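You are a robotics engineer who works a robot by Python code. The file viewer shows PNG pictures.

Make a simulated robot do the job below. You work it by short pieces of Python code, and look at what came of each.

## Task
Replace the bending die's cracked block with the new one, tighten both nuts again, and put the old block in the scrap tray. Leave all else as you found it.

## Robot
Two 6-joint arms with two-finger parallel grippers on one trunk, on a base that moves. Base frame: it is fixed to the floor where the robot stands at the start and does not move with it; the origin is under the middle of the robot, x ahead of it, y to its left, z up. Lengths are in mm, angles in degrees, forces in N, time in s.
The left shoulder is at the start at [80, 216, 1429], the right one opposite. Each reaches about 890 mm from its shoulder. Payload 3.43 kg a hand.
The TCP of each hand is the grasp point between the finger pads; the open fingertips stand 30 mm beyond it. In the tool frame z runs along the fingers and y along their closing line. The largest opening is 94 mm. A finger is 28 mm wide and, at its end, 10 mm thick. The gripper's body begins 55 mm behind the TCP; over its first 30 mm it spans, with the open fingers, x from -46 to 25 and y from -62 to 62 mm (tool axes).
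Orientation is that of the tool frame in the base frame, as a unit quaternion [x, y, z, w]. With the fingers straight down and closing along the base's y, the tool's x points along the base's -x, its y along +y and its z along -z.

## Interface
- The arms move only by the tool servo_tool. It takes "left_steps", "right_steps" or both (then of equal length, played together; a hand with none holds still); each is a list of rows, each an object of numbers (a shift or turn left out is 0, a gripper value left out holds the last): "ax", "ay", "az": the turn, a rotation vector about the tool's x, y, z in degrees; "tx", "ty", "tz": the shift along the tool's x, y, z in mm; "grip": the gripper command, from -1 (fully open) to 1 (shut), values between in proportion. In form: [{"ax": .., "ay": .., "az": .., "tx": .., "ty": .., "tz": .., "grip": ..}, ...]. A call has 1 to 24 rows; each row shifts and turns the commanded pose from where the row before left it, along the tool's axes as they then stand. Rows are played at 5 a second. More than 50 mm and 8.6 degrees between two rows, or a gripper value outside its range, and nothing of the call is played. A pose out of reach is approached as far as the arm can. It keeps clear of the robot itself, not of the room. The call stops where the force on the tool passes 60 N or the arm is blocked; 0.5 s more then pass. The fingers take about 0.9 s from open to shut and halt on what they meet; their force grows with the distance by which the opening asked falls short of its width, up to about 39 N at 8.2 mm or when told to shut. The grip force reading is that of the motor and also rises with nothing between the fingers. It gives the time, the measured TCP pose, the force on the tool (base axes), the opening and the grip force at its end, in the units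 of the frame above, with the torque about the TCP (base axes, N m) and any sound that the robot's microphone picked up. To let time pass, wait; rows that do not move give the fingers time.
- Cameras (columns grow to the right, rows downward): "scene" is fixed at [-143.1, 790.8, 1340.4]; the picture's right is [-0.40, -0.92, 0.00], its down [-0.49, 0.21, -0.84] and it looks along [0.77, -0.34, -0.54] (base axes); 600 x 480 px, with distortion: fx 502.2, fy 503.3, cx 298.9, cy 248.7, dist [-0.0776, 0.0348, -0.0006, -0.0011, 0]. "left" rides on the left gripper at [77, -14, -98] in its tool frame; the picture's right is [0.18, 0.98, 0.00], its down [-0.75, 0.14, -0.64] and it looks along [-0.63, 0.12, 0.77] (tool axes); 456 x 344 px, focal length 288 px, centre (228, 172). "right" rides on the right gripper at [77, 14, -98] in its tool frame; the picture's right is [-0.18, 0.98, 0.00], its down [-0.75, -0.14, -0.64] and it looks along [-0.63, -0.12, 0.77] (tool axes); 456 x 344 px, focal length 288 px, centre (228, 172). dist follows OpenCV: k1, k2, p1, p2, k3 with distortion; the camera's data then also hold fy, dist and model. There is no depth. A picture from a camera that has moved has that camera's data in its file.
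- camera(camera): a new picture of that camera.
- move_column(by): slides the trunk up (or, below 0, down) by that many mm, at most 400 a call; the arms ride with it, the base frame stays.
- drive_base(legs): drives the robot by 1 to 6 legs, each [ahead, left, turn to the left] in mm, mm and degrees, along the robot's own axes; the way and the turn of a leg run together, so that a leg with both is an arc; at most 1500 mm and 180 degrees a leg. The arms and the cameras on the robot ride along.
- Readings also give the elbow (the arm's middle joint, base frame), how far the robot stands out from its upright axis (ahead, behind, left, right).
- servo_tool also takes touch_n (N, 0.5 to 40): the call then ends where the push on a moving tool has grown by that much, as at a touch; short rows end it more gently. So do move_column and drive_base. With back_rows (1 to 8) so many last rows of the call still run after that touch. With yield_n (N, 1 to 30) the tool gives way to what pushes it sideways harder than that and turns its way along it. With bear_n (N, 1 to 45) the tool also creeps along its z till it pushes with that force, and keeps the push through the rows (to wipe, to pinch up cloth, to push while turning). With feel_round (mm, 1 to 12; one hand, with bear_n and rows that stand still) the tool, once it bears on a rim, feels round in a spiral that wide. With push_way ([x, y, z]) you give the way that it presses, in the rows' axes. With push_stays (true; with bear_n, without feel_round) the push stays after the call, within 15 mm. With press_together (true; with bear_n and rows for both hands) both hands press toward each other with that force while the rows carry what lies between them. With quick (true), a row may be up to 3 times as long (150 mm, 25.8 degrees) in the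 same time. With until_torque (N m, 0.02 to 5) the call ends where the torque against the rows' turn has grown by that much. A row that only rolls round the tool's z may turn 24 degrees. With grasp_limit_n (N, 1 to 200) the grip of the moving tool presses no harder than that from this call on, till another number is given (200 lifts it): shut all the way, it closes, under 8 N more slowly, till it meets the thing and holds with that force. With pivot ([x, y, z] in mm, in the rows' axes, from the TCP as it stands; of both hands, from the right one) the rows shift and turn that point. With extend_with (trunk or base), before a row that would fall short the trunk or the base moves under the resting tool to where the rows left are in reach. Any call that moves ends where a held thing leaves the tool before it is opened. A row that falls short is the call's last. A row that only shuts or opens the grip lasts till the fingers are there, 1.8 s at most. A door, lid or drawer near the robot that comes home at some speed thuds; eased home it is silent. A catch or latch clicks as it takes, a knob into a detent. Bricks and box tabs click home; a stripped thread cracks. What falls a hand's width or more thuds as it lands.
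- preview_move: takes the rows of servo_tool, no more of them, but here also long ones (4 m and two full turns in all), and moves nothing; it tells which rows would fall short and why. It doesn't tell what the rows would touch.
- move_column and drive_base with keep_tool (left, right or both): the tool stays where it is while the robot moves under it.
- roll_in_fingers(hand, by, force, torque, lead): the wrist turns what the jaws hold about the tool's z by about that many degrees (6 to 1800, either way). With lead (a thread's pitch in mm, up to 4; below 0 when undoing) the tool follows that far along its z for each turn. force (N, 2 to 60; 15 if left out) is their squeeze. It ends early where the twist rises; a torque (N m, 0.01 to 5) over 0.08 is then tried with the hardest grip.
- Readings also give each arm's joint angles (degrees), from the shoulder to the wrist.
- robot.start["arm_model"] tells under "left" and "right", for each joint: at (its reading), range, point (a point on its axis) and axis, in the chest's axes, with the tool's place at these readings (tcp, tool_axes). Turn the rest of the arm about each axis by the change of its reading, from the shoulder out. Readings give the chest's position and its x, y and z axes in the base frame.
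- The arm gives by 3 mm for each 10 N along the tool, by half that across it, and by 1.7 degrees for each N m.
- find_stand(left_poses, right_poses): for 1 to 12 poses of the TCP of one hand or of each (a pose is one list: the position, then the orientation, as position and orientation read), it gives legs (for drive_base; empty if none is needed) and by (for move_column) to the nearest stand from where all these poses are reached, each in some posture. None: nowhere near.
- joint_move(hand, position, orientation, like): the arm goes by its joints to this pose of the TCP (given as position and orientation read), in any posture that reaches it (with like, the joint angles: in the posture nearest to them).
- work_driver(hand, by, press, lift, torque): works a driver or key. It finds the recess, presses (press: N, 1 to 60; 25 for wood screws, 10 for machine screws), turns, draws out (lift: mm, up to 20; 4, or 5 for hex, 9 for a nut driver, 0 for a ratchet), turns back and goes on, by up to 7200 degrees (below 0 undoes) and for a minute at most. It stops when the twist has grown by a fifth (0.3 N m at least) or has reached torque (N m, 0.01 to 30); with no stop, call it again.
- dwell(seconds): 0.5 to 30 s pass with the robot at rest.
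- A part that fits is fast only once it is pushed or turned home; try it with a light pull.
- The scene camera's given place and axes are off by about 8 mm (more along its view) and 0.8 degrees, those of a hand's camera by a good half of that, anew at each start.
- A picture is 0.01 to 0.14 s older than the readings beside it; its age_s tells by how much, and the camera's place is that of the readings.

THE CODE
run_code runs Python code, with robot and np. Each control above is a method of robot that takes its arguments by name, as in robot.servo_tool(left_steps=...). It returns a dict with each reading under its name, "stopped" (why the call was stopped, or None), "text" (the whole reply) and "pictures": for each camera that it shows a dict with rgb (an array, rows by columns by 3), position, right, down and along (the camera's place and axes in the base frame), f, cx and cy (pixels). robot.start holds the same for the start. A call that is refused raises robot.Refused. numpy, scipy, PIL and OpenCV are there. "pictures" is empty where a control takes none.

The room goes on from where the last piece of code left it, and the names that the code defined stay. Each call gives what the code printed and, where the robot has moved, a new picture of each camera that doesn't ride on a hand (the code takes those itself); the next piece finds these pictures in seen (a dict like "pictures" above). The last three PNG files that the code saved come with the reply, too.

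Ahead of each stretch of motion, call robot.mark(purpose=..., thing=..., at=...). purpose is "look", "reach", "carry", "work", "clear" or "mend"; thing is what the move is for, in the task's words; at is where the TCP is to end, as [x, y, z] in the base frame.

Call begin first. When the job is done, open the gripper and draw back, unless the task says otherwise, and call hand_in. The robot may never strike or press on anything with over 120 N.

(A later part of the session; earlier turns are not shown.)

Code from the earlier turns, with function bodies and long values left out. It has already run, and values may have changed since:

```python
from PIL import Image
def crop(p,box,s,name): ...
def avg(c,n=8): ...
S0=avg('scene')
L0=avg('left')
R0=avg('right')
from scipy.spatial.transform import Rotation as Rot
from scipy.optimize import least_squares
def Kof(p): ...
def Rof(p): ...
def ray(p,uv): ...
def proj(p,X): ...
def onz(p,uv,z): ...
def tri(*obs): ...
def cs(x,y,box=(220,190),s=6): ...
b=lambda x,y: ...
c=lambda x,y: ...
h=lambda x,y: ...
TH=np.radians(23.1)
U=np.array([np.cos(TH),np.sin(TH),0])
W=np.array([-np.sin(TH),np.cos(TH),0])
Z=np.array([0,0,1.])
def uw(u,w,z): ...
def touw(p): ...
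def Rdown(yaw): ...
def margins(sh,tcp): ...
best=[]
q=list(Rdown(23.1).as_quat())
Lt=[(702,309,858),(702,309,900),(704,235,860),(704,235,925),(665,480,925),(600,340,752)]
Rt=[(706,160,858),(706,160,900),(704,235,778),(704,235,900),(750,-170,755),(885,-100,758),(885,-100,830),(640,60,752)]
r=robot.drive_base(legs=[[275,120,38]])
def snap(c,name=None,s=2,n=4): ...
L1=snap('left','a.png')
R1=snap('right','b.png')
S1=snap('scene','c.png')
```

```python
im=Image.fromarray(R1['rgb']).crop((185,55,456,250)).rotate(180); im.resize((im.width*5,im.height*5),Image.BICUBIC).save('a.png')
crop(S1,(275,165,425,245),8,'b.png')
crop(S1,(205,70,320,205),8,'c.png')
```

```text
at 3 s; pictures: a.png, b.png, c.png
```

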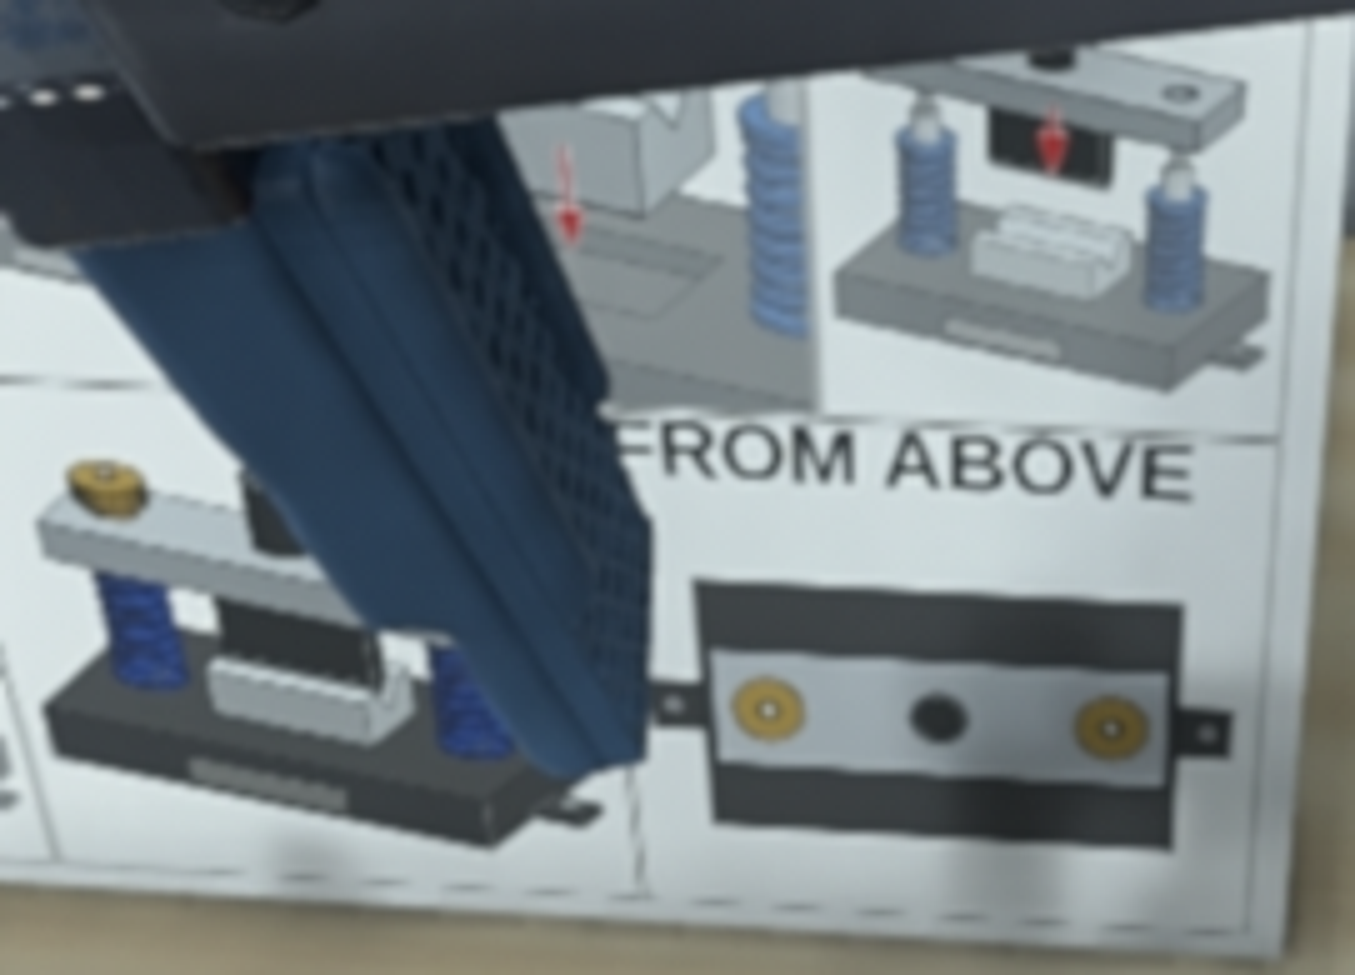

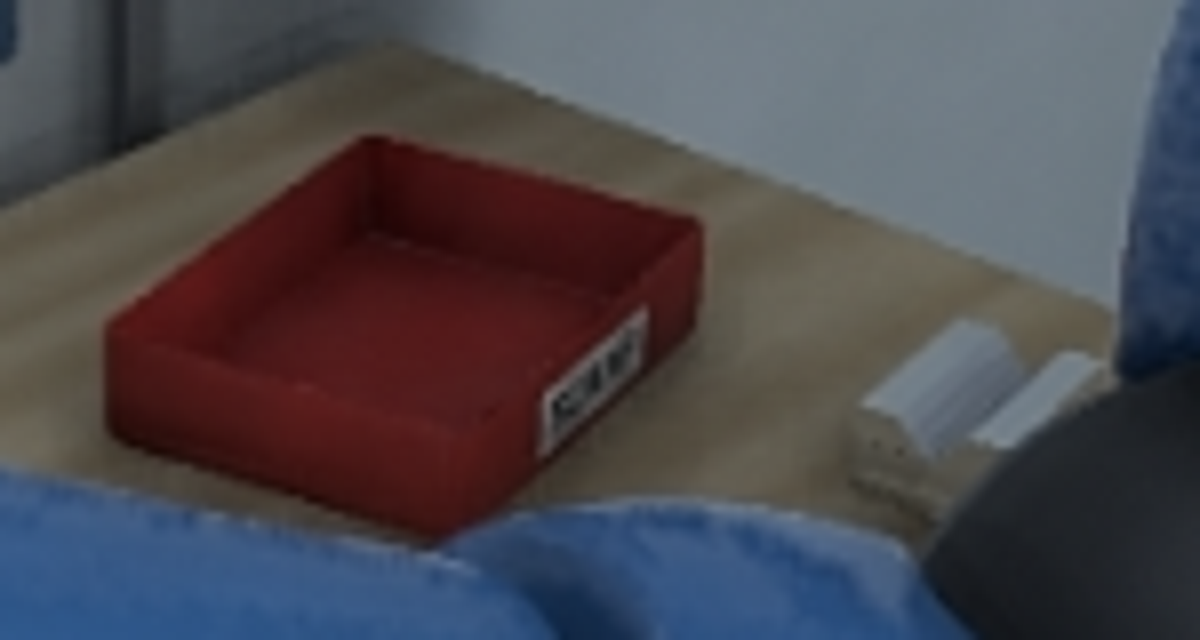

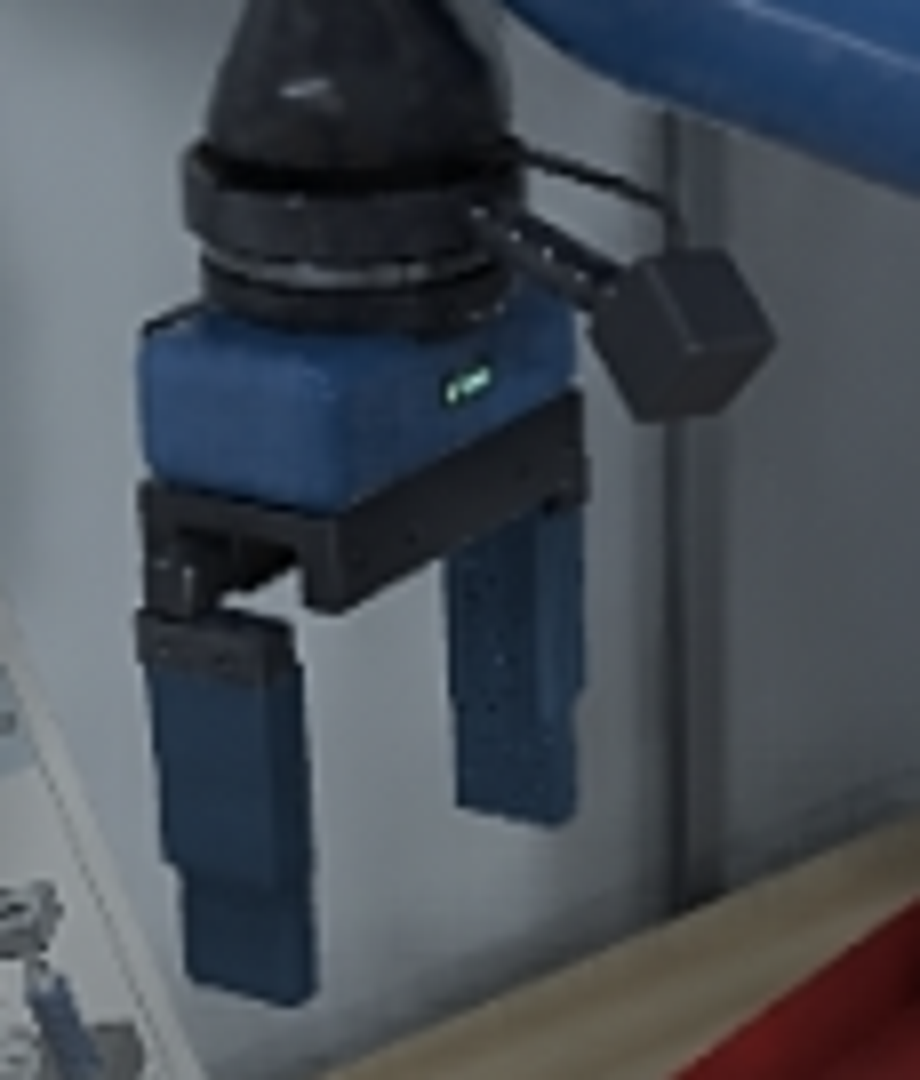

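```python
last=r
GR={'left':-1.0,'right':-1.0}
def pose(hand,rr=None):
    rr=rr or last
    return np.array(rr[hand+'_position'],float),Rot.from_quat(rr[hand+'_orientation'])
def yaw_of(R):
    x=-R.as_matrix()[:,0]; return np.degrees(np.arctan2(x[1],x[0]))
def g_of(wd): return float(np.clip(1-2*wd/94.,-1,1))
def sample(hand,wps,n=None,step=40,astep=7.5,blend=0,ease=True):
    """wps: list of (pos, Rot or None, grip or None); returns absolute poses per row"""
    p0,R0_=pose(hand); P=[p0];Rs=[R0_];G=[GR[hand]]
    for w_ in wps:
        P.append(np.array(w_[0],float)); Rs.append(w_[1] if len(w_)>1 and w_[1] is not None else Rs[-1]); G.append(w_[2] if len(w_)>2 and w_[2] is not None else G[-1])
    cost=[max(np.linalg.norm(P[i+1]-P[i])/step,np.degrees((Rs[i].inv()*Rs[i+1]).magnitude())/astep,1e-3) for i in range(len(wps))]
    cum=np.r_[0,np.cumsum(cost)]
    if n is None: n=int(np.ceil(cum[-1]))+(1 if ease and cum[-1]>1.5 else 0)
    v=np.ones(n)
    if ease and n>=3: v[0]=v[-1]=0.5
    s=np.cumsum(v)/v.sum()*cum[-1]
    def at(t):
        t=min(max(t,0),cum[-1]); i=min(np.searchsorted(cum,t,side='right')-1,len(cost)-1); f=(t-cum[i])/cost[i]
        return P[i]+(P[i+1]-P[i])*f, Rs[i]*Rot.from_rotvec((Rs[i].inv()*Rs[i+1]).as_rotvec()*f), G[i]+(G[i+1]-G[i])*f
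    out=[]
    for t in s:
        p,R,g=at(t); bb=min(blend,t,cum[-1]-t)
        if bb>0: p=np.mean([at(t+d)[0] for d in np.linspace(-bb,bb,9)],0)
        out.append((p,R,g))
    return out
def to_rows(hand,ps):
    p,R=pose(hand); rows=[]
    for p2,R2,g in ps:
        t=R.inv().apply(p2-p); a=(R.inv()*R2).as_rotvec(degrees=True)
        rows.append(dict(tx=float(t[0]),ty=float(t[1]),tz=float(t[2]),ax=float(a[0]),ay=float(a[1]),az=float(a[2]),grip=float(g))); p,R=p2,R2
    return rows
def brief(r,hands=('left','right')):
    print('t',r['time_s'],'stopped:',r['stopped'])
    for hd in hands:
        p,R=pose(hd,r); print(hd,p,'uw',touw(p),'yaw %.1f'%yaw_of(R),'z',R.as_matrix()[:,2].round(3).tolist(),'F',r[hd+'_force'],'T',r[hd+'_ft_torque'],'w',r[hd+'_gripper_width'],'gf',r[hd+'_grip_force'],'J',r[hd+'_joint angles'])
    known=('left_','right_','time_s','trunk','robot x','stands','chest')
    for l in r['text'].split('\n'):
        if not l.startswith(known): print('  >',l)
def servo(**kw):
    global last
    r=robot.servo_tool(**kw); last=r
    hs=[hd for hd in ('left','right') if hd+'_steps' in kw]
    for hd in hs:
        for row in kw[hd+'_steps']:
            if 'grip' in row: GR[hd]=row['grip']
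    brief(r,hs); return r
def go(left=None,right=None,step=40,astep=7.5,blend=0,n=None,preview=False,ease=True,hold=0,**kw):
    d={k:v for k,v in (('left',left),('right',right)) if v}
    n=n or max(len(sample(k,v,None,step,astep,ease=ease)) for k,v in d.items())
    a={k+'_steps':to_rows(k,sample(k,v,n,step,astep,blend,ease))+[{'tx':0.0}]*hold for k,v in d.items()}
    if preview: print(n,robot.preview_move(**a)['text']); return
    return servo(**a,**kw)
def upd():
    global last
    last=robot.camera(camera='scene'); return last
print(robot.camera(camera='scene').keys())
NR=uw(706,160.5,842); NL=uw(702,309.2,842)
DY=24.7
tl=[(uw(650,450,935),Rdown(DY),g_of(60))]; tr=[(NR+[0,0,88],Rdown(DY),g_of(60))]
go(left=tl,right=tr,preview=True)
```

```text
dict_keys(['stopped', 'text', 'taken', 'pictures'])
9 every row is in reach
at 3 s; pictures: scene
```

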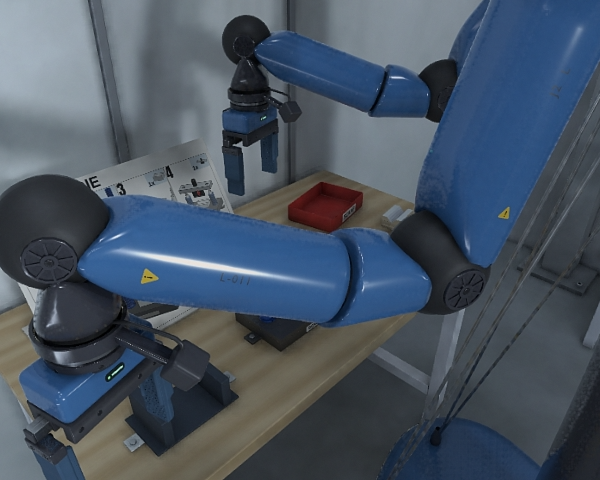

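```python
robot.mark(purpose="reach",thing="right nut",at=[float(x) for x in NR+[0,0,88]])
go(left=tl,right=tr)
def snap(c,name=None,s=2,n=4):
    p=avg(c,n)
    if c!='scene': p['tcp']=pose(c); p['open']=last[c+'_gripper_width']; p['cam']=c
    if name:
        im=Image.fromarray(p['rgb']); im.resize((im.width*s,im.height*s),Image.BICUBIC).save(name)
    return p
L2=snap('left','a.png',3);R2=snap('right','b.png',3);S2=snap('scene')
```

```text
t 5.8 stopped: None
left [421.6 667.1 937. ] uw [649.52 448.2  937.  ] yaw 24.8 z [0.002, 0.0, -1.0] F [0.2, 0.2, 0.1] T [-0.01, -0.02, 0.0] w 60.1 gf 0.0 J [5.2, 2.8, 0.0, 107.1, 0.0, -109.8, -17.8]
right [584.6 422.  931.7] uw [703.29 158.8  931.7 ] yaw 25.0 z [0.003, 0.003, -1.0] F [0.4, 0.8, -0.2] T [0.02, 0.0, 0.0] w 60.5 gf 0.0 J [-26.2, 5.3, 0.0, 103.0, -0.1, -108.0, 38.6]
  > left joints allow a turn about the tool's z of: [150.0, -190.0]
  > right joints allow a turn about the tool's z of: [130.0, -210.0]
at 6 s; pictures: scene, a.png, b.png
```

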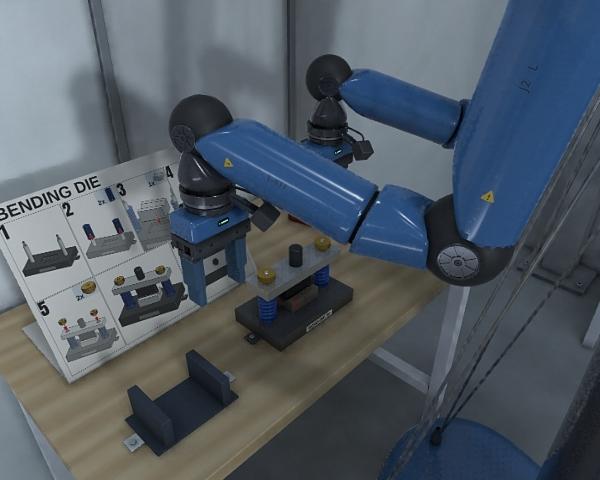

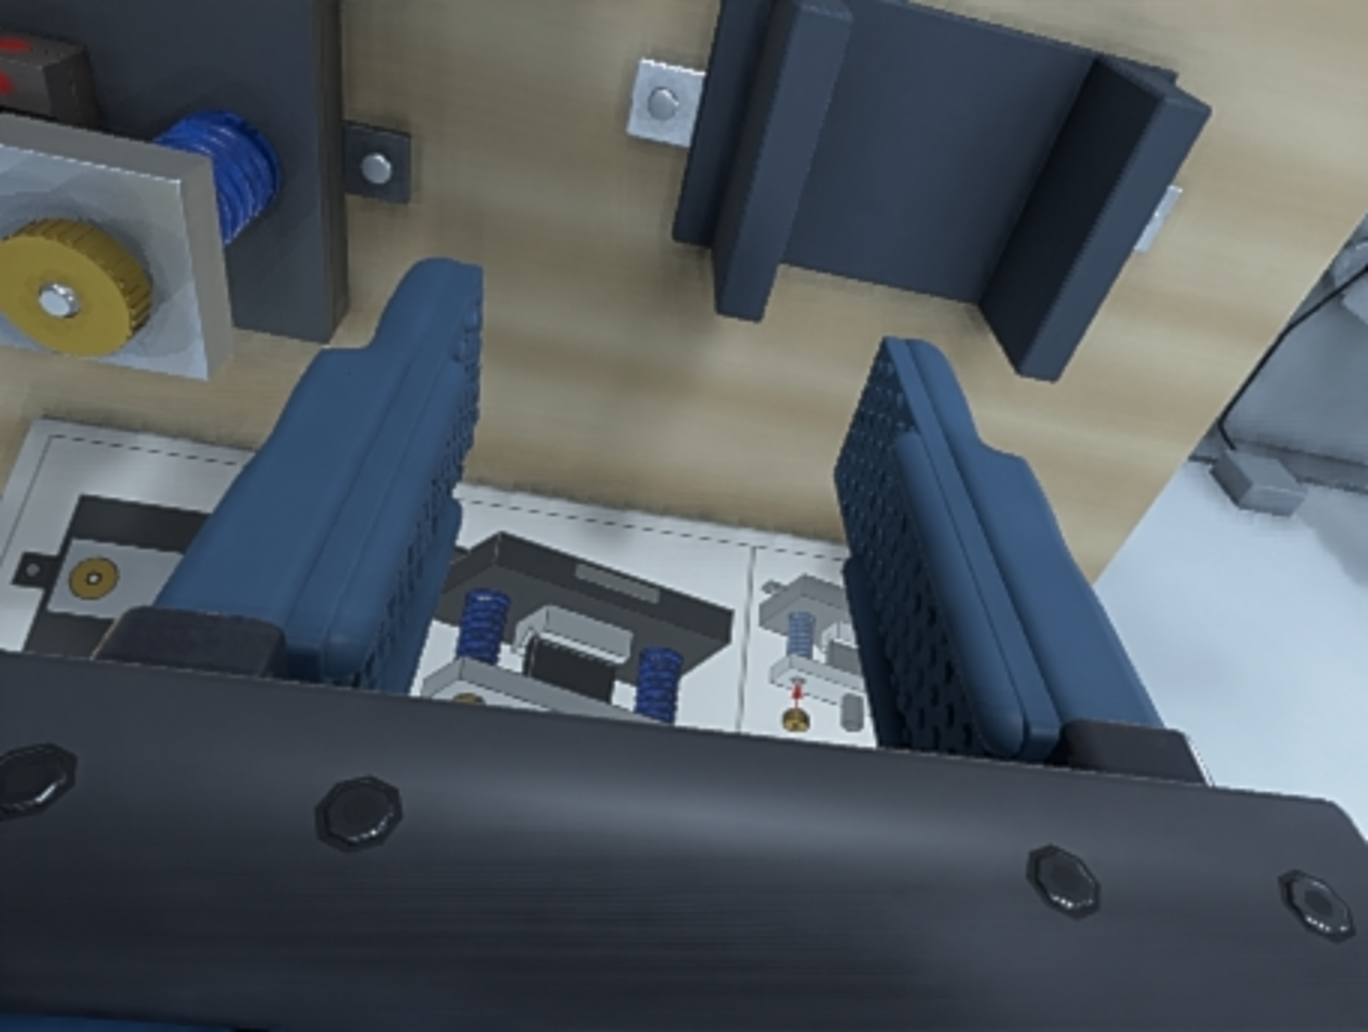

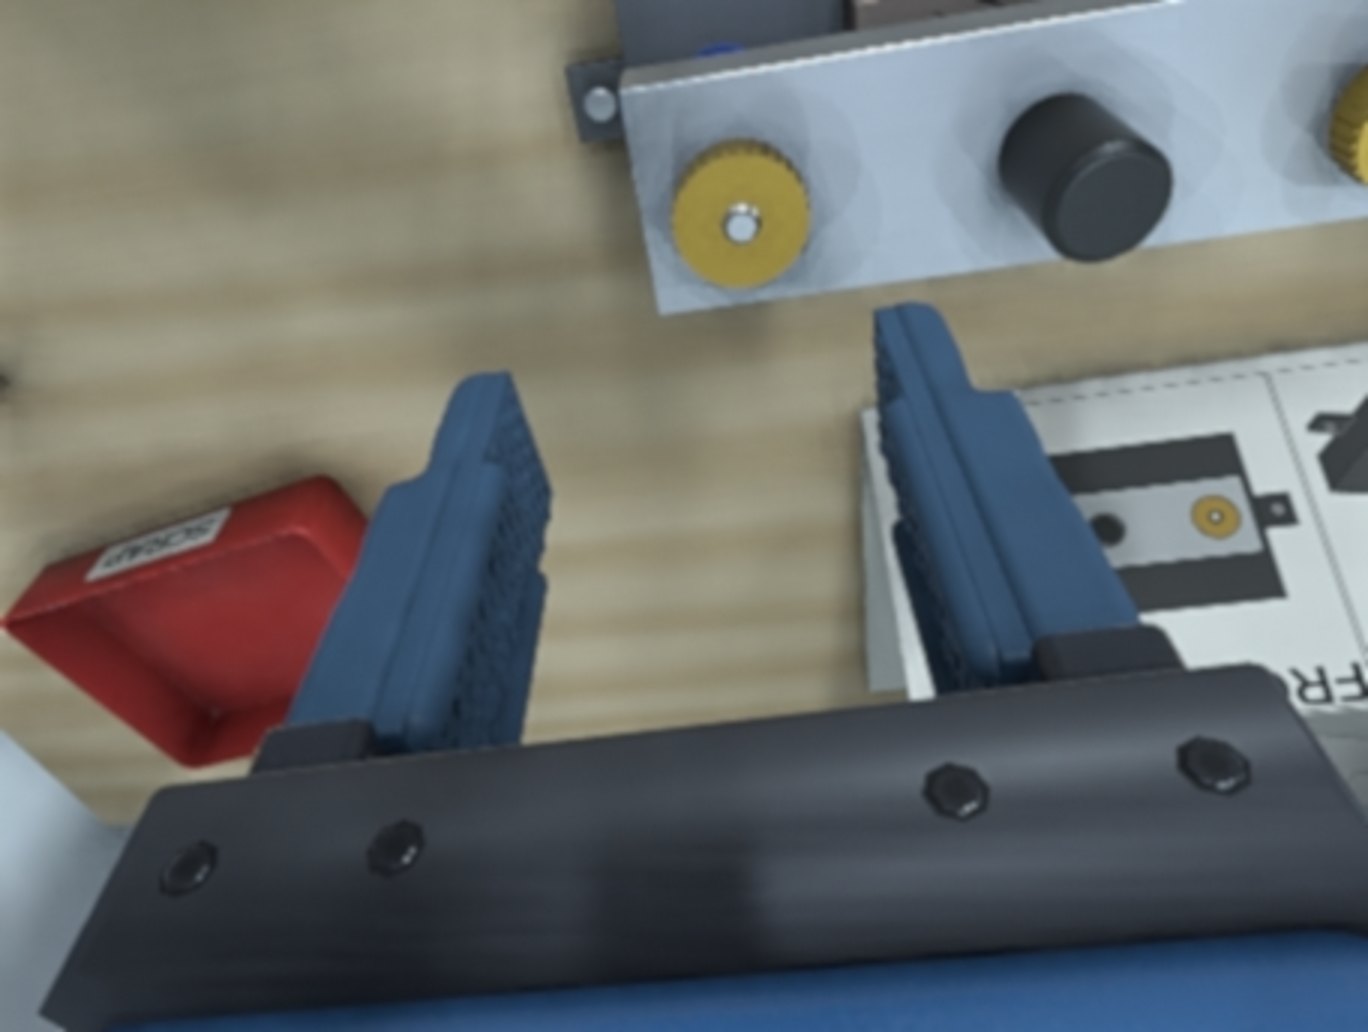

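```python
for p,c in ((L0,'left'),(R0,'right')): p['tcp']=pose(c,robot.start); p['open']=93.8; p['cam']=c
for p,c in ((L1,'left'),(R1,'right')): p['tcp']=pose(c,r); p['open']=93.8; p['cam']=c
for p in (L0,L1,L2,R0,R1,R2):
    t,R=p['tcp']; print(R.inv().apply(p['position']-t), (Rof(p)@R.as_matrix()).round(4).tolist())
crop(R2,(180,0,400,130),6,'a.png')
crop(S2,(228,225,368,360),9,'b.png')
crop(L2,(0,0,180,140),7,'c.png')
```

```text
[ 75.4  -14.51 -95.63] [[0.183, 0.9831, 0.0016], [-0.7531, 0.1412, -0.6425], [-0.6319, 0.1164, 0.7663]]
[ 76.86 -16.27 -97.99] [[0.1849, 0.9828, 0.0026], [-0.7528, 0.1433, -0.6425], [-0.6318, 0.1168, 0.7663]]
[ 78.23 -15.   -97.65] [[0.1849, 0.9828, -0.0014], [-0.754, 0.1409, -0.6416], [-0.6303, 0.1197, 0.767]]
[ 76.7  14.5 -95.6] [[-0.185, 0.9827, -0.0009], [-0.7523, -0.1423, -0.6432], [-0.6323, -0.1183, 0.7657]]
[ 78.79  14.34 -96.54] [[-0.1813, 0.9834, -0.0007], [-0.7522, -0.1392, -0.6441], [-0.6335, -0.1163, 0.765]]
[ 76.89  16.01 -97.32] [[-0.1839, 0.9829, -0.0014], [-0.7518, -0.1416, -0.644], [-0.6332, -0.1174, 0.765]]
at 6 s; pictures: a.png, b.png, c.png
```

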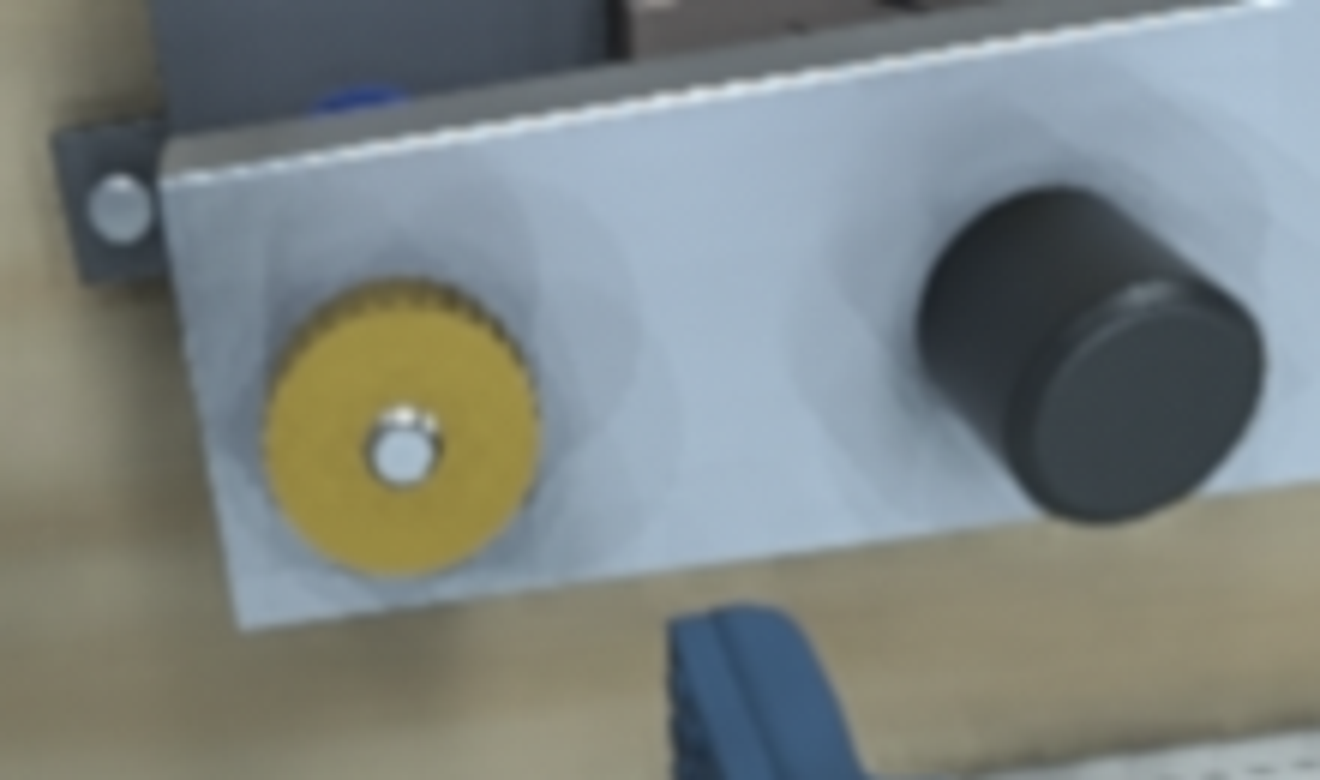

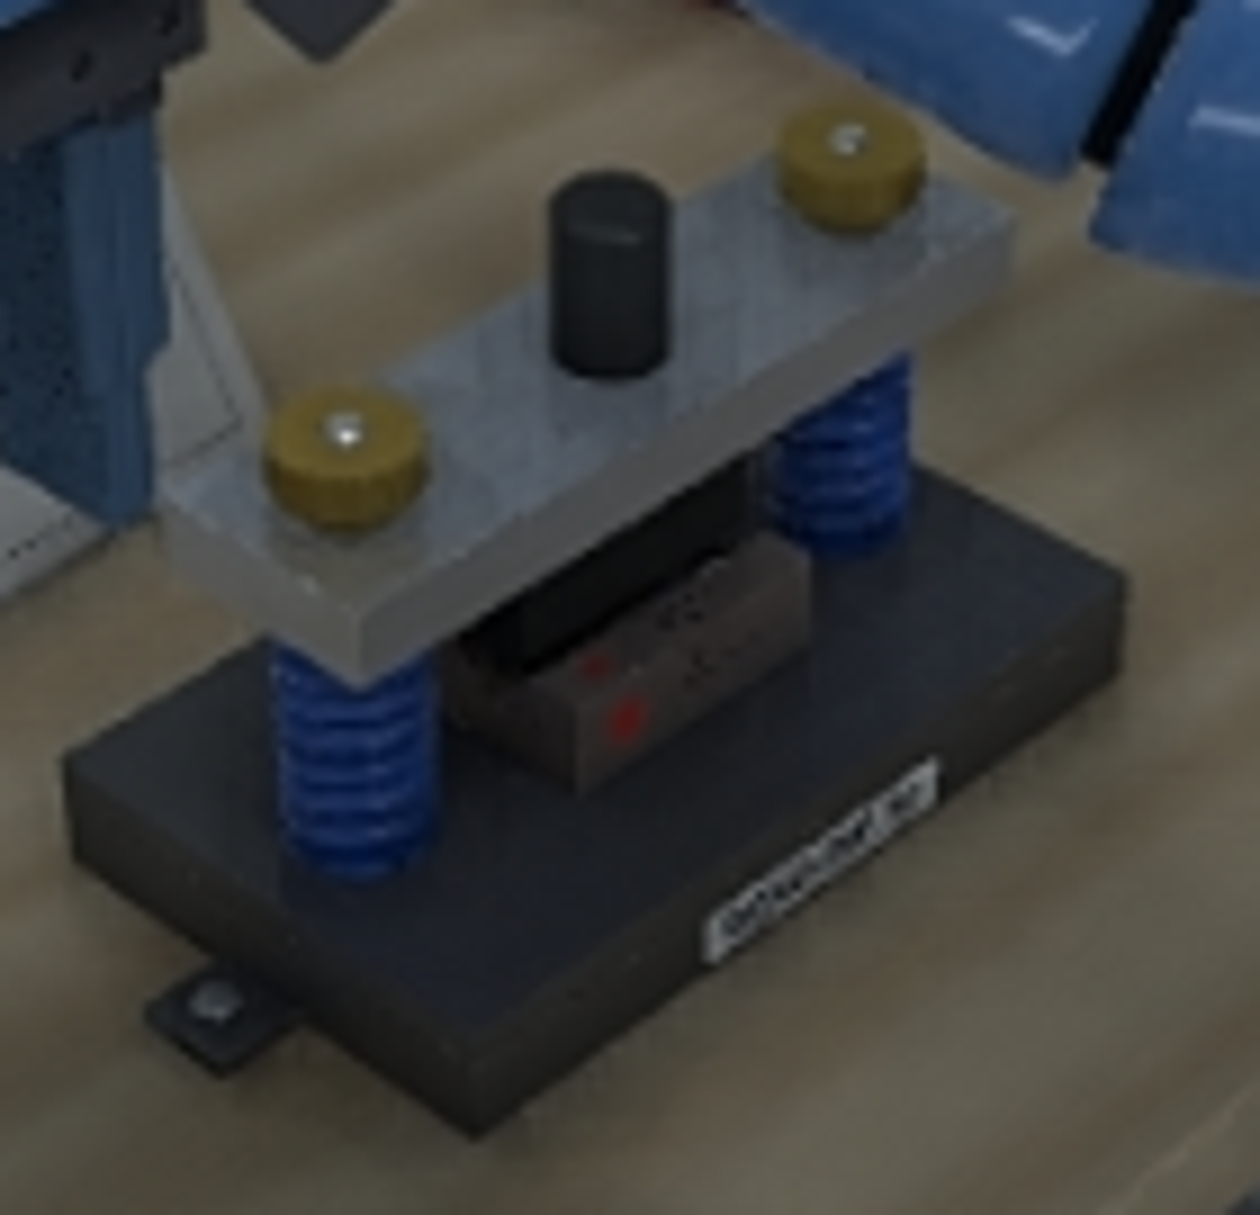

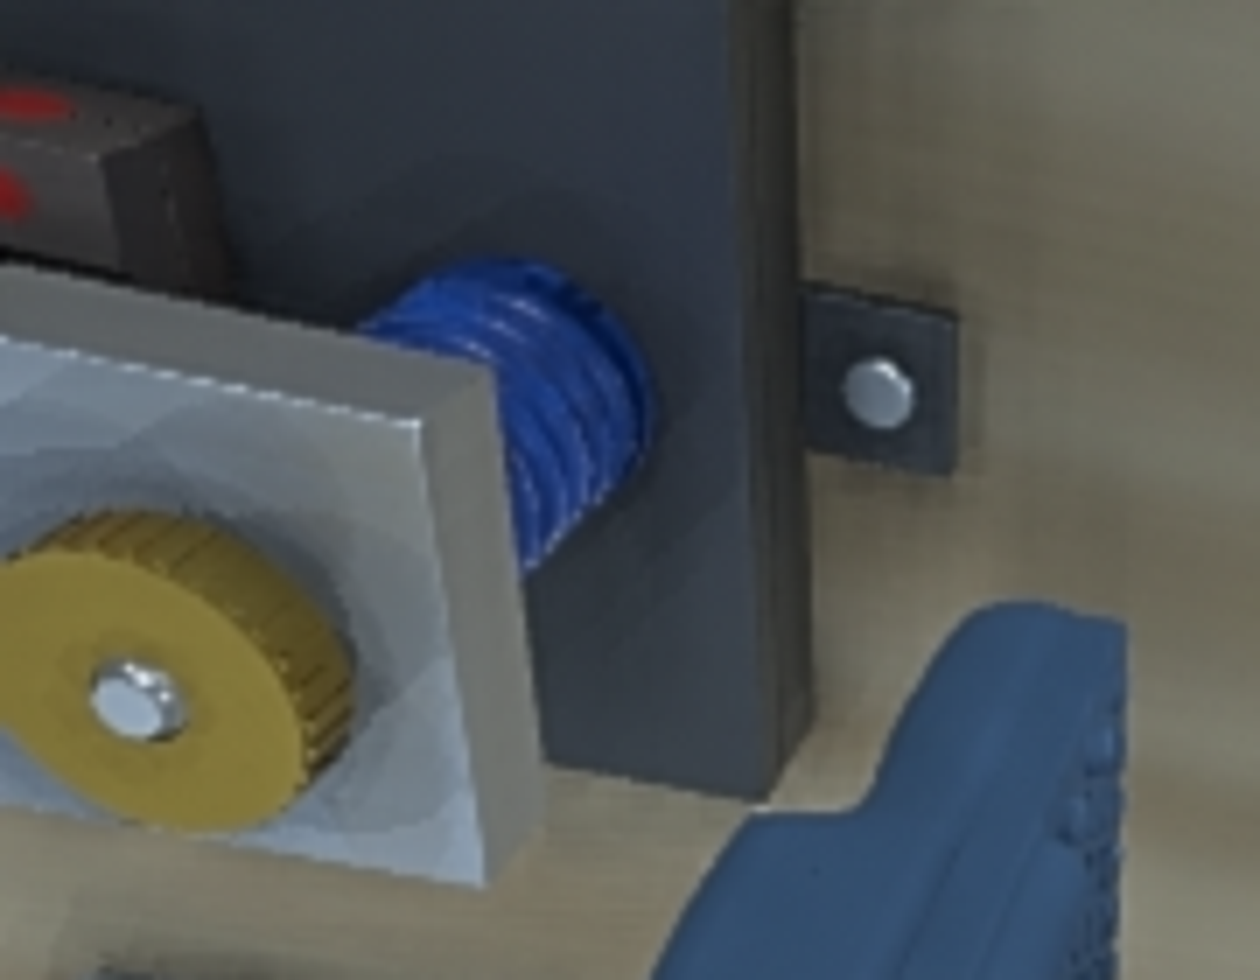

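```python
NOM={'left':(np.array([77,-14.8,-97.5]),np.array([[0.184,0.9829,0],[-0.7533,0.141,-0.6424],[-0.6314,0.1182,0.7664]])),
     'right':(np.array([77,14.8,-97.5]),np.array([[-0.184,0.9829,0],[-0.7533,-0.141,-0.6424],[-0.6314,-0.1182,0.7664]]))}
def ortho(M): U_,_,Vt=np.linalg.svd(M); return U_@Vt
NOM={k:(v[0],ortho(v[1])) for k,v in NOM.items()}
def toolpose(p):
    "mean of the TCP reading and of what the camera's given place says"
    t,R=p['tcp']; o,M=NOM[p['cam']]; Rc=Rot.from_matrix(Rof(p).T@M); Rm=Rot.concatenate([R,Rc]).mean()
    return (t+p['position']-Rm.apply(o))/2,Rm
def camtool(c,d):
    o,M=NOM[c]; return dict(position=o+d[:3],M=Rot.from_rotvec(d[3:],degrees=True).as_matrix()@M)
def pj(pos,M,X,f=287.6,cx=228,cy=172):
    Xc=(np.atleast_2d(X)-pos)@M.T; return np.c_[f*Xc[:,0]/Xc[:,2]+cx,f*Xc[:,1]/Xc[:,2]+cy]
def corrected(p,P,name=None):
    q=dict(p)
    if 'cam' not in p:
        d=P['scene']; q['position']=p['position']+d[:3]; M=Rot.from_rotvec(d[3:],degrees=True).as_matrix()@Rof(p)
    else:
        t,R=p['tp'] if 'tp' in p else p.setdefault('tp',toolpose(p))
        if name and 'v_'+name in P: e=P['v_'+name]; t=t+e[:3]; R=Rot.from_rotvec(e[3:],degrees=True)*R
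        ct=camtool(p['cam'],P[p['cam']]); q['position']=t+R.apply(ct['position']); M=ct['M']@R.as_matrix().T; q['tool']=(t,R)
    q['right'],q['down'],q['along']=M; return q
V={'S':S0,'L0':L0,'L1':L1,'L2':L2,'R0':R0,'R1':R1,'R2':R2}
b2=lambda x,y:cs(x,y,(228,225),9); c2=lambda x,y:cs(x,y,(0,0),7); a2=lambda x,y:cs(x,y,(180,0),6); t3=lambda x,y:cs(x,y,(0,0),3); c=lambda x,y:cs(x,y,(80,100))
rs=lambda x,y:cs(x,y,(110,330),8); rl=lambda x,y:cs(x,y,(300,40),7); ts=lambda x,y:cs(x,y,(275,165),8)
OBS=[('S','studL',b2(345,428)),('S','studR',b2(848,137)),('S','shank',b2(609,203)),('S','pFL',b2(360,618)),('S','pFLb',b2(361,689)),('S','pFR',b2(1015,218)),('S','pBL',b2(162,497)),
('S','bFLb',b2(476,1140)),('S','bBL',b2(62,762)),('S','bFR',b2(1129,580)),('S','tabL',b2(213,998)),('S','dot',b2(627,720)),('S','dot2',b2(596,665)),('S','kFLb',b2(580,798)),
('L2','studL',c2(126,706)),('L2','pFL',c2(420,422)),('L2','pFLb',c2(493,368)),('L2','pBL',c2(486,889)),('L2','bBL',c2(768,803)),('L2','tabL',c2(878,395)),('L2','kFLb',c2(200,108)),
('R2','studR',a2(403,455)),('R2','pFR',a2(160,182)),('R2','pBR',a2(239,633)),('R2','shank',a2(1138,408)),('R2','tabR',a2(120,208)),
('L0','studL',c(926,718)),('L0','tabL',c(1083,310)),('L0','bFLb',c(986,90)),('L0','bFL',c(990,150)),('L0','pFL',c(1025,532)),('L0','pFLb',c(1010,474)),('L0','pFR',c(78,688)),('L0','pBL',c(1060,718)),('L0','bBL',c(1074,556)),('L0','dot',c(670,378)),('L0','dot2',c(683,432)),('L0','kFLb',c(731,338)),
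('S','rTabR',rs(1008,385)),('L0','rTabR',rl(124,460)),('L2','rTabR',t3(638,60)),
('S','rWallFR',rs(948,392)),('L0','rWallFR',rl(456,383)),('L2','rWallFR',t3(797,2)),
('S','rWallBR',rs(664,153)),('L2','rWallBR',t3(717,315)),('S','rWallBL',rs(137,484)),('L2','rWallBL',t3(1056,381)),('S','rWallFL',rs(416,762)),('L2','rWallFL',t3(1211,108)),
('S','rInBL',rs(204,438)),('L2','rInBL',t3(1023,376)),('L0','rInBL',rl(1058,738)),('S','rTabL',rs(187,895)),('L1','rTabL',h(254,248)),
('R1','cardR',h(399,117)),('R2','cardR',t3(860,409)),('L2','cardR',t3(35,418)),('R1','cardNutR',h(467.5,208)),('L2','cardNutR',t3(93,578)),('R1','cardNutL',h(604.5,216)),('R2','cardNutL',t3(1216,516)),
('S','cardNutL',cs(896,632,(0,130),4.5)),('S','cardNutR',cs(1040,557,(0,130),4.5)),('S','tabCorner',h(993,472)),('R0','tabCorner',h(366,192)),
('S','trayFR',ts(700,217)),('R2','trayFR',t3(5,624)),('S','trayBR',ts(370,135)),('R2','trayBR',t3(188,767)),
]
FING=[('left',1,-1,93.8,h(243,165)),('left',1,1,93.8,h(657,238)),('left',-1,1,93.8,h(618,323)),('left',1,-1,60,t3(482,268)),('left',1,1,60,t3(885,338)),('left',-1,1,60,t3(835,473)),
('right',1,-1,93.8,h(276,259)),('right',1,1,93.8,h(654,196)),('right',-1,-1,93.8,h(311,337)),('right',1,-1,60.3,t3(510,373)),('right',1,1,60.3,t3(875,311)),('right',-1,-1,60.3,t3(552,493))]
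DN=['x','y','yaw','zt','pl','pw','pt','s','zs','zk','bl','bw','zb','z0','tab','ztab']
D0=np.array([555,492,24.7,826,100,26,17,75,842,858,105,60,745,720,117,726.])
def diept(D,k):
    d=dict(zip(DN,D)); m={'studL':(0,d['s'],d['zs']),'studR':(0,-d['s'],d['zs']),'shank':(0,0,d['zk']),'tabL':(0,d['tab'],d['ztab']),'tabR':(0,-d['tab'],d['ztab'])}
    for fb,a in (('F',-1),('B',1)):
        for lr,e in (('L',1),('R',-1)):
            m['p'+fb+lr]=(a*d['pw'],e*d['pl'],d['zt']); m['p'+fb+lr+'b']=(a*d['pw'],e*d['pl'],d['zt']-d['pt'])
            m['b'+fb+lr]=(a*d['bw'],e*d['bl'],d['zb']); m['b'+fb+lr+'b']=(a*d['bw'],e*d['bl'],d['z0'])
    if k not in m: return None
    return Rot.from_euler('z',d['yaw'],degrees=True).apply(m[k])+[d['x'],d['y'],0]
def solve(verbose=True,extra=None,fw=1.0):
    P0={'scene':np.zeros(6),'left':np.zeros(6),'right':np.zeros(6),'D':D0.copy(),'fing':np.array([13.,30,0])}
    for n in V:
        if n!='S': P0['v_'+n]=np.zeros(6)
    for k in sorted({o[1] for o in OBS}):
        if diept(D0,k) is None: P0['p_'+k]=tri(*[(V[v],uv) for v,kk,uv in OBS if kk==k])[0]
    keys=list(P0); idx=np.cumsum([0]+[len(P0[k]) for k in keys])
    un=lambda x:{k:x[idx[i]:idx[i+1]] for i,k in enumerate(keys)}
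    def res(x,show=False):
        P=un(x); out=[]
        X={k:(P['p_'+k] if 'p_'+k in P else diept(P['D'],k)) for k in {o[1] for o in OBS}}
        for n,p in V.items():
            ob=[o for o in OBS if o[0]==n]
            if not ob: continue
            e=proj(corrected(p,P,n),[X[o[1]] for o in ob])-np.array([o[2] for o in ob])+0.5*PIX
            out+=list(e.ravel()/0.5)
            if show:
                for o,ee in zip(ob,e):
                    if np.linalg.norm(ee)>1: print(o[:2],ee)
        for cname,sx,sy,wd,uv in FING:
            ct=camtool(cname,P[cname]); f=P['fing']; e=pj(ct['position'],ct['M'],[sx*f[0],sy*(wd/2+f[2]),f[1]])[0]-uv+0.5*PIX; out+=list(e/0.8*fw)
            if show: print('fing',cname,sx,sy,wd,e)
        out+=list(P['scene']/[8,8,8,.8,.8,.8])+list(P['left']/[3,3,3,.4,.4,.4])+list(P['right']/[3,3,3,.4,.4,.4])+list((P['fing']-[13,30,0])/[2,1,1])
        for n in V:
            if n!='S': out+=list(P['v_'+n]/[.8,.8,.8,.1,.1,.1])
        if extra: out+=list(extra(P))
        return np.array(out)
    s=least_squares(res,np.concatenate([P0[k] for k in keys]),loss='soft_l1',f_scale=2,max_nfev=30)
    P=un(s.x); sd=un(np.sqrt(np.diag(np.linalg.inv(s.jac.T@s.jac))))
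    if verbose:
        res(s.x,True); print('cost',s.cost)
        for k in ('scene','left','right','fing'): print(k,P[k],sd[k])
        print({k:(round(float(v),1),round(float(e),1)) for k,v,e in zip(DN,P['D'],sd['D'])})
        for k in P:
            if k.startswith('v_'): print(k,P[k])
    return P
PIX=0
P=solve()
for nm,pt in (('R2','studR'),('L2','studL')):
    t,R=corrected(V[nm],P,nm)['tool']; print(nm,t,diept(P['D'],pt),'in tool',R.inv().apply(diept(P['D'],pt)-t))
```

```text
('L0', 'pFL') [-1.11  0.1 ]
fing left 1 -1 93.8 [0.17 0.28]
fing left 1 1 93.8 [ 0.17 -0.54]
fing left -1 1 93.8 [-0.41  0.27]
fing left 1 -1 60 [0.43 0.31]
fing left 1 1 60 [-0.22  0.02]
fing left -1 1 60 [-0.17 -0.44]
fing right 1 -1 93.8 [0.07 0.1 ]
fing right 1 1 93.8 [ 0.22 -0.27]
fing right -1 -1 93.8 [ 0.17 -0.07]
fing right 1 -1 60.3 [-0.82  0.12]
fing right 1 1 60.3 [0.29 0.1 ]
fing right -1 -1 60.3 [-0.18 -0.04]
cost 25.054245141894995
scene [ 4.82 -3.54 -2.89  0.38 -0.06  0.31] [2.94 2.75 3.55 0.21 0.18 0.16]
left [-5.95  2.67  6.1  -0.11 -0.23 -0.11] [0.89 0.48 1.48 0.17 0.17 0.12]
right [ 5.26 -2.29 -1.    0.14 -0.02 -0.07] [1.   0.68 1.54 0.21 0.22 0.15]
fing [13.22 29.58  0.91] [0.21 0.97 0.42]
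{'x': (544.6, 1.1), 'y': (495.5, 0.6), 'yaw': (23.1, 0.1), 'zt': (827.1, 1.9), 'pl': (94.3, 0.4), 'pw': (26.8, 0.2), 'pt': (16.8, 0.6), 's': (71.3, 0.4), 'zs': (845.0, 1.9), 'zk': (861.3, 1.9), 'bl': (99.2, 0.5), 'bw': (59.5, 0.4), 'zb': (746.6, 2.2), 'z0': (721.5, 2.4), 'tab': (111.6, 0.5), 'ztab': (727.2, 2.3)}
v_L0 [-0.32 -0.23  0.62  0.03 -0.01  0.01]
v_L1 [ 0.11  0.14  0.1   0.01 -0.01  0.01]
v_L2 [-0.08  0.09 -0.39 -0.03  0.04 -0.03]
v_R0 [ 0.16  0.11  0.04  0.01 -0.01  0.01]
v_R1 [ 0.01 -0.1   0.03 -0.    0.   -0.01]
v_R2 [ 0.07  0.03 -0.35  0.01 -0.01 -0.  ]
R2 [584.5  422.65 931.3 ] [572.52 429.89 844.97] in tool [ 8.3  11.48 86.3 ]
L2 [420.95 666.87 936.67] [516.71 561.01 844.97] in tool [ -42.44 -136.27   91.72]
at 6 s; pictures: none, as the robot has not moved
```

```python
DY=23.1
def pose(hand,rr=None):
    rr=rr or last
    return np.array(rr[hand+'_position'],float),Rot.from_quat(rr[hand+'_orientation'])
def rel(hand,d_world=(0,0,0),dyaw=0,grip=None,R=None):
    p,R0_=pose(hand); return (p+np.array(d_world,float), R if R is not None else Rot.from_euler('z',dyaw,degrees=True)*R0_, grip)
t,R=corrected(R2,P,'R2')['tool']; SR=diept(P['D'],'studR')
robot.mark(purpose="reach",thing="right nut",at=[572.5,429.9,860.])
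go(right=[rel('right',[SR[0]-t[0],SR[1]-t[1],884-t[2]],grip=g_of(48),R=Rdown(24.8))],step=25)
R3=snap('right','a.png',3); S3=snap('scene')
q=corrected(R3,P); print(q['tool'][0],proj(q,SR)*3+1)
crop(R3,(170,40,320,170),8,'b.png')
```

```text
t 7.4 stopped: None
right [574.6 429.7 885.3] uw [697.12 169.81 885.3 ] yaw 24.5 z [0.006, 0.001, -1.0] F [0.0, -0.6, 0.7] T [0.0, 0.02, -0.02] w 48.3 gf 0.1 J [-28.3, 4.9, 0.0, 95.3, -0.2, -100.0, 41.3]
  > right joints allow a turn about the tool's z of: [130.0, -210.0]
[573.82 429.96 885.19] [[701.21 370.85]]
at 7 s; pictures: scene, a.png, b.png
```

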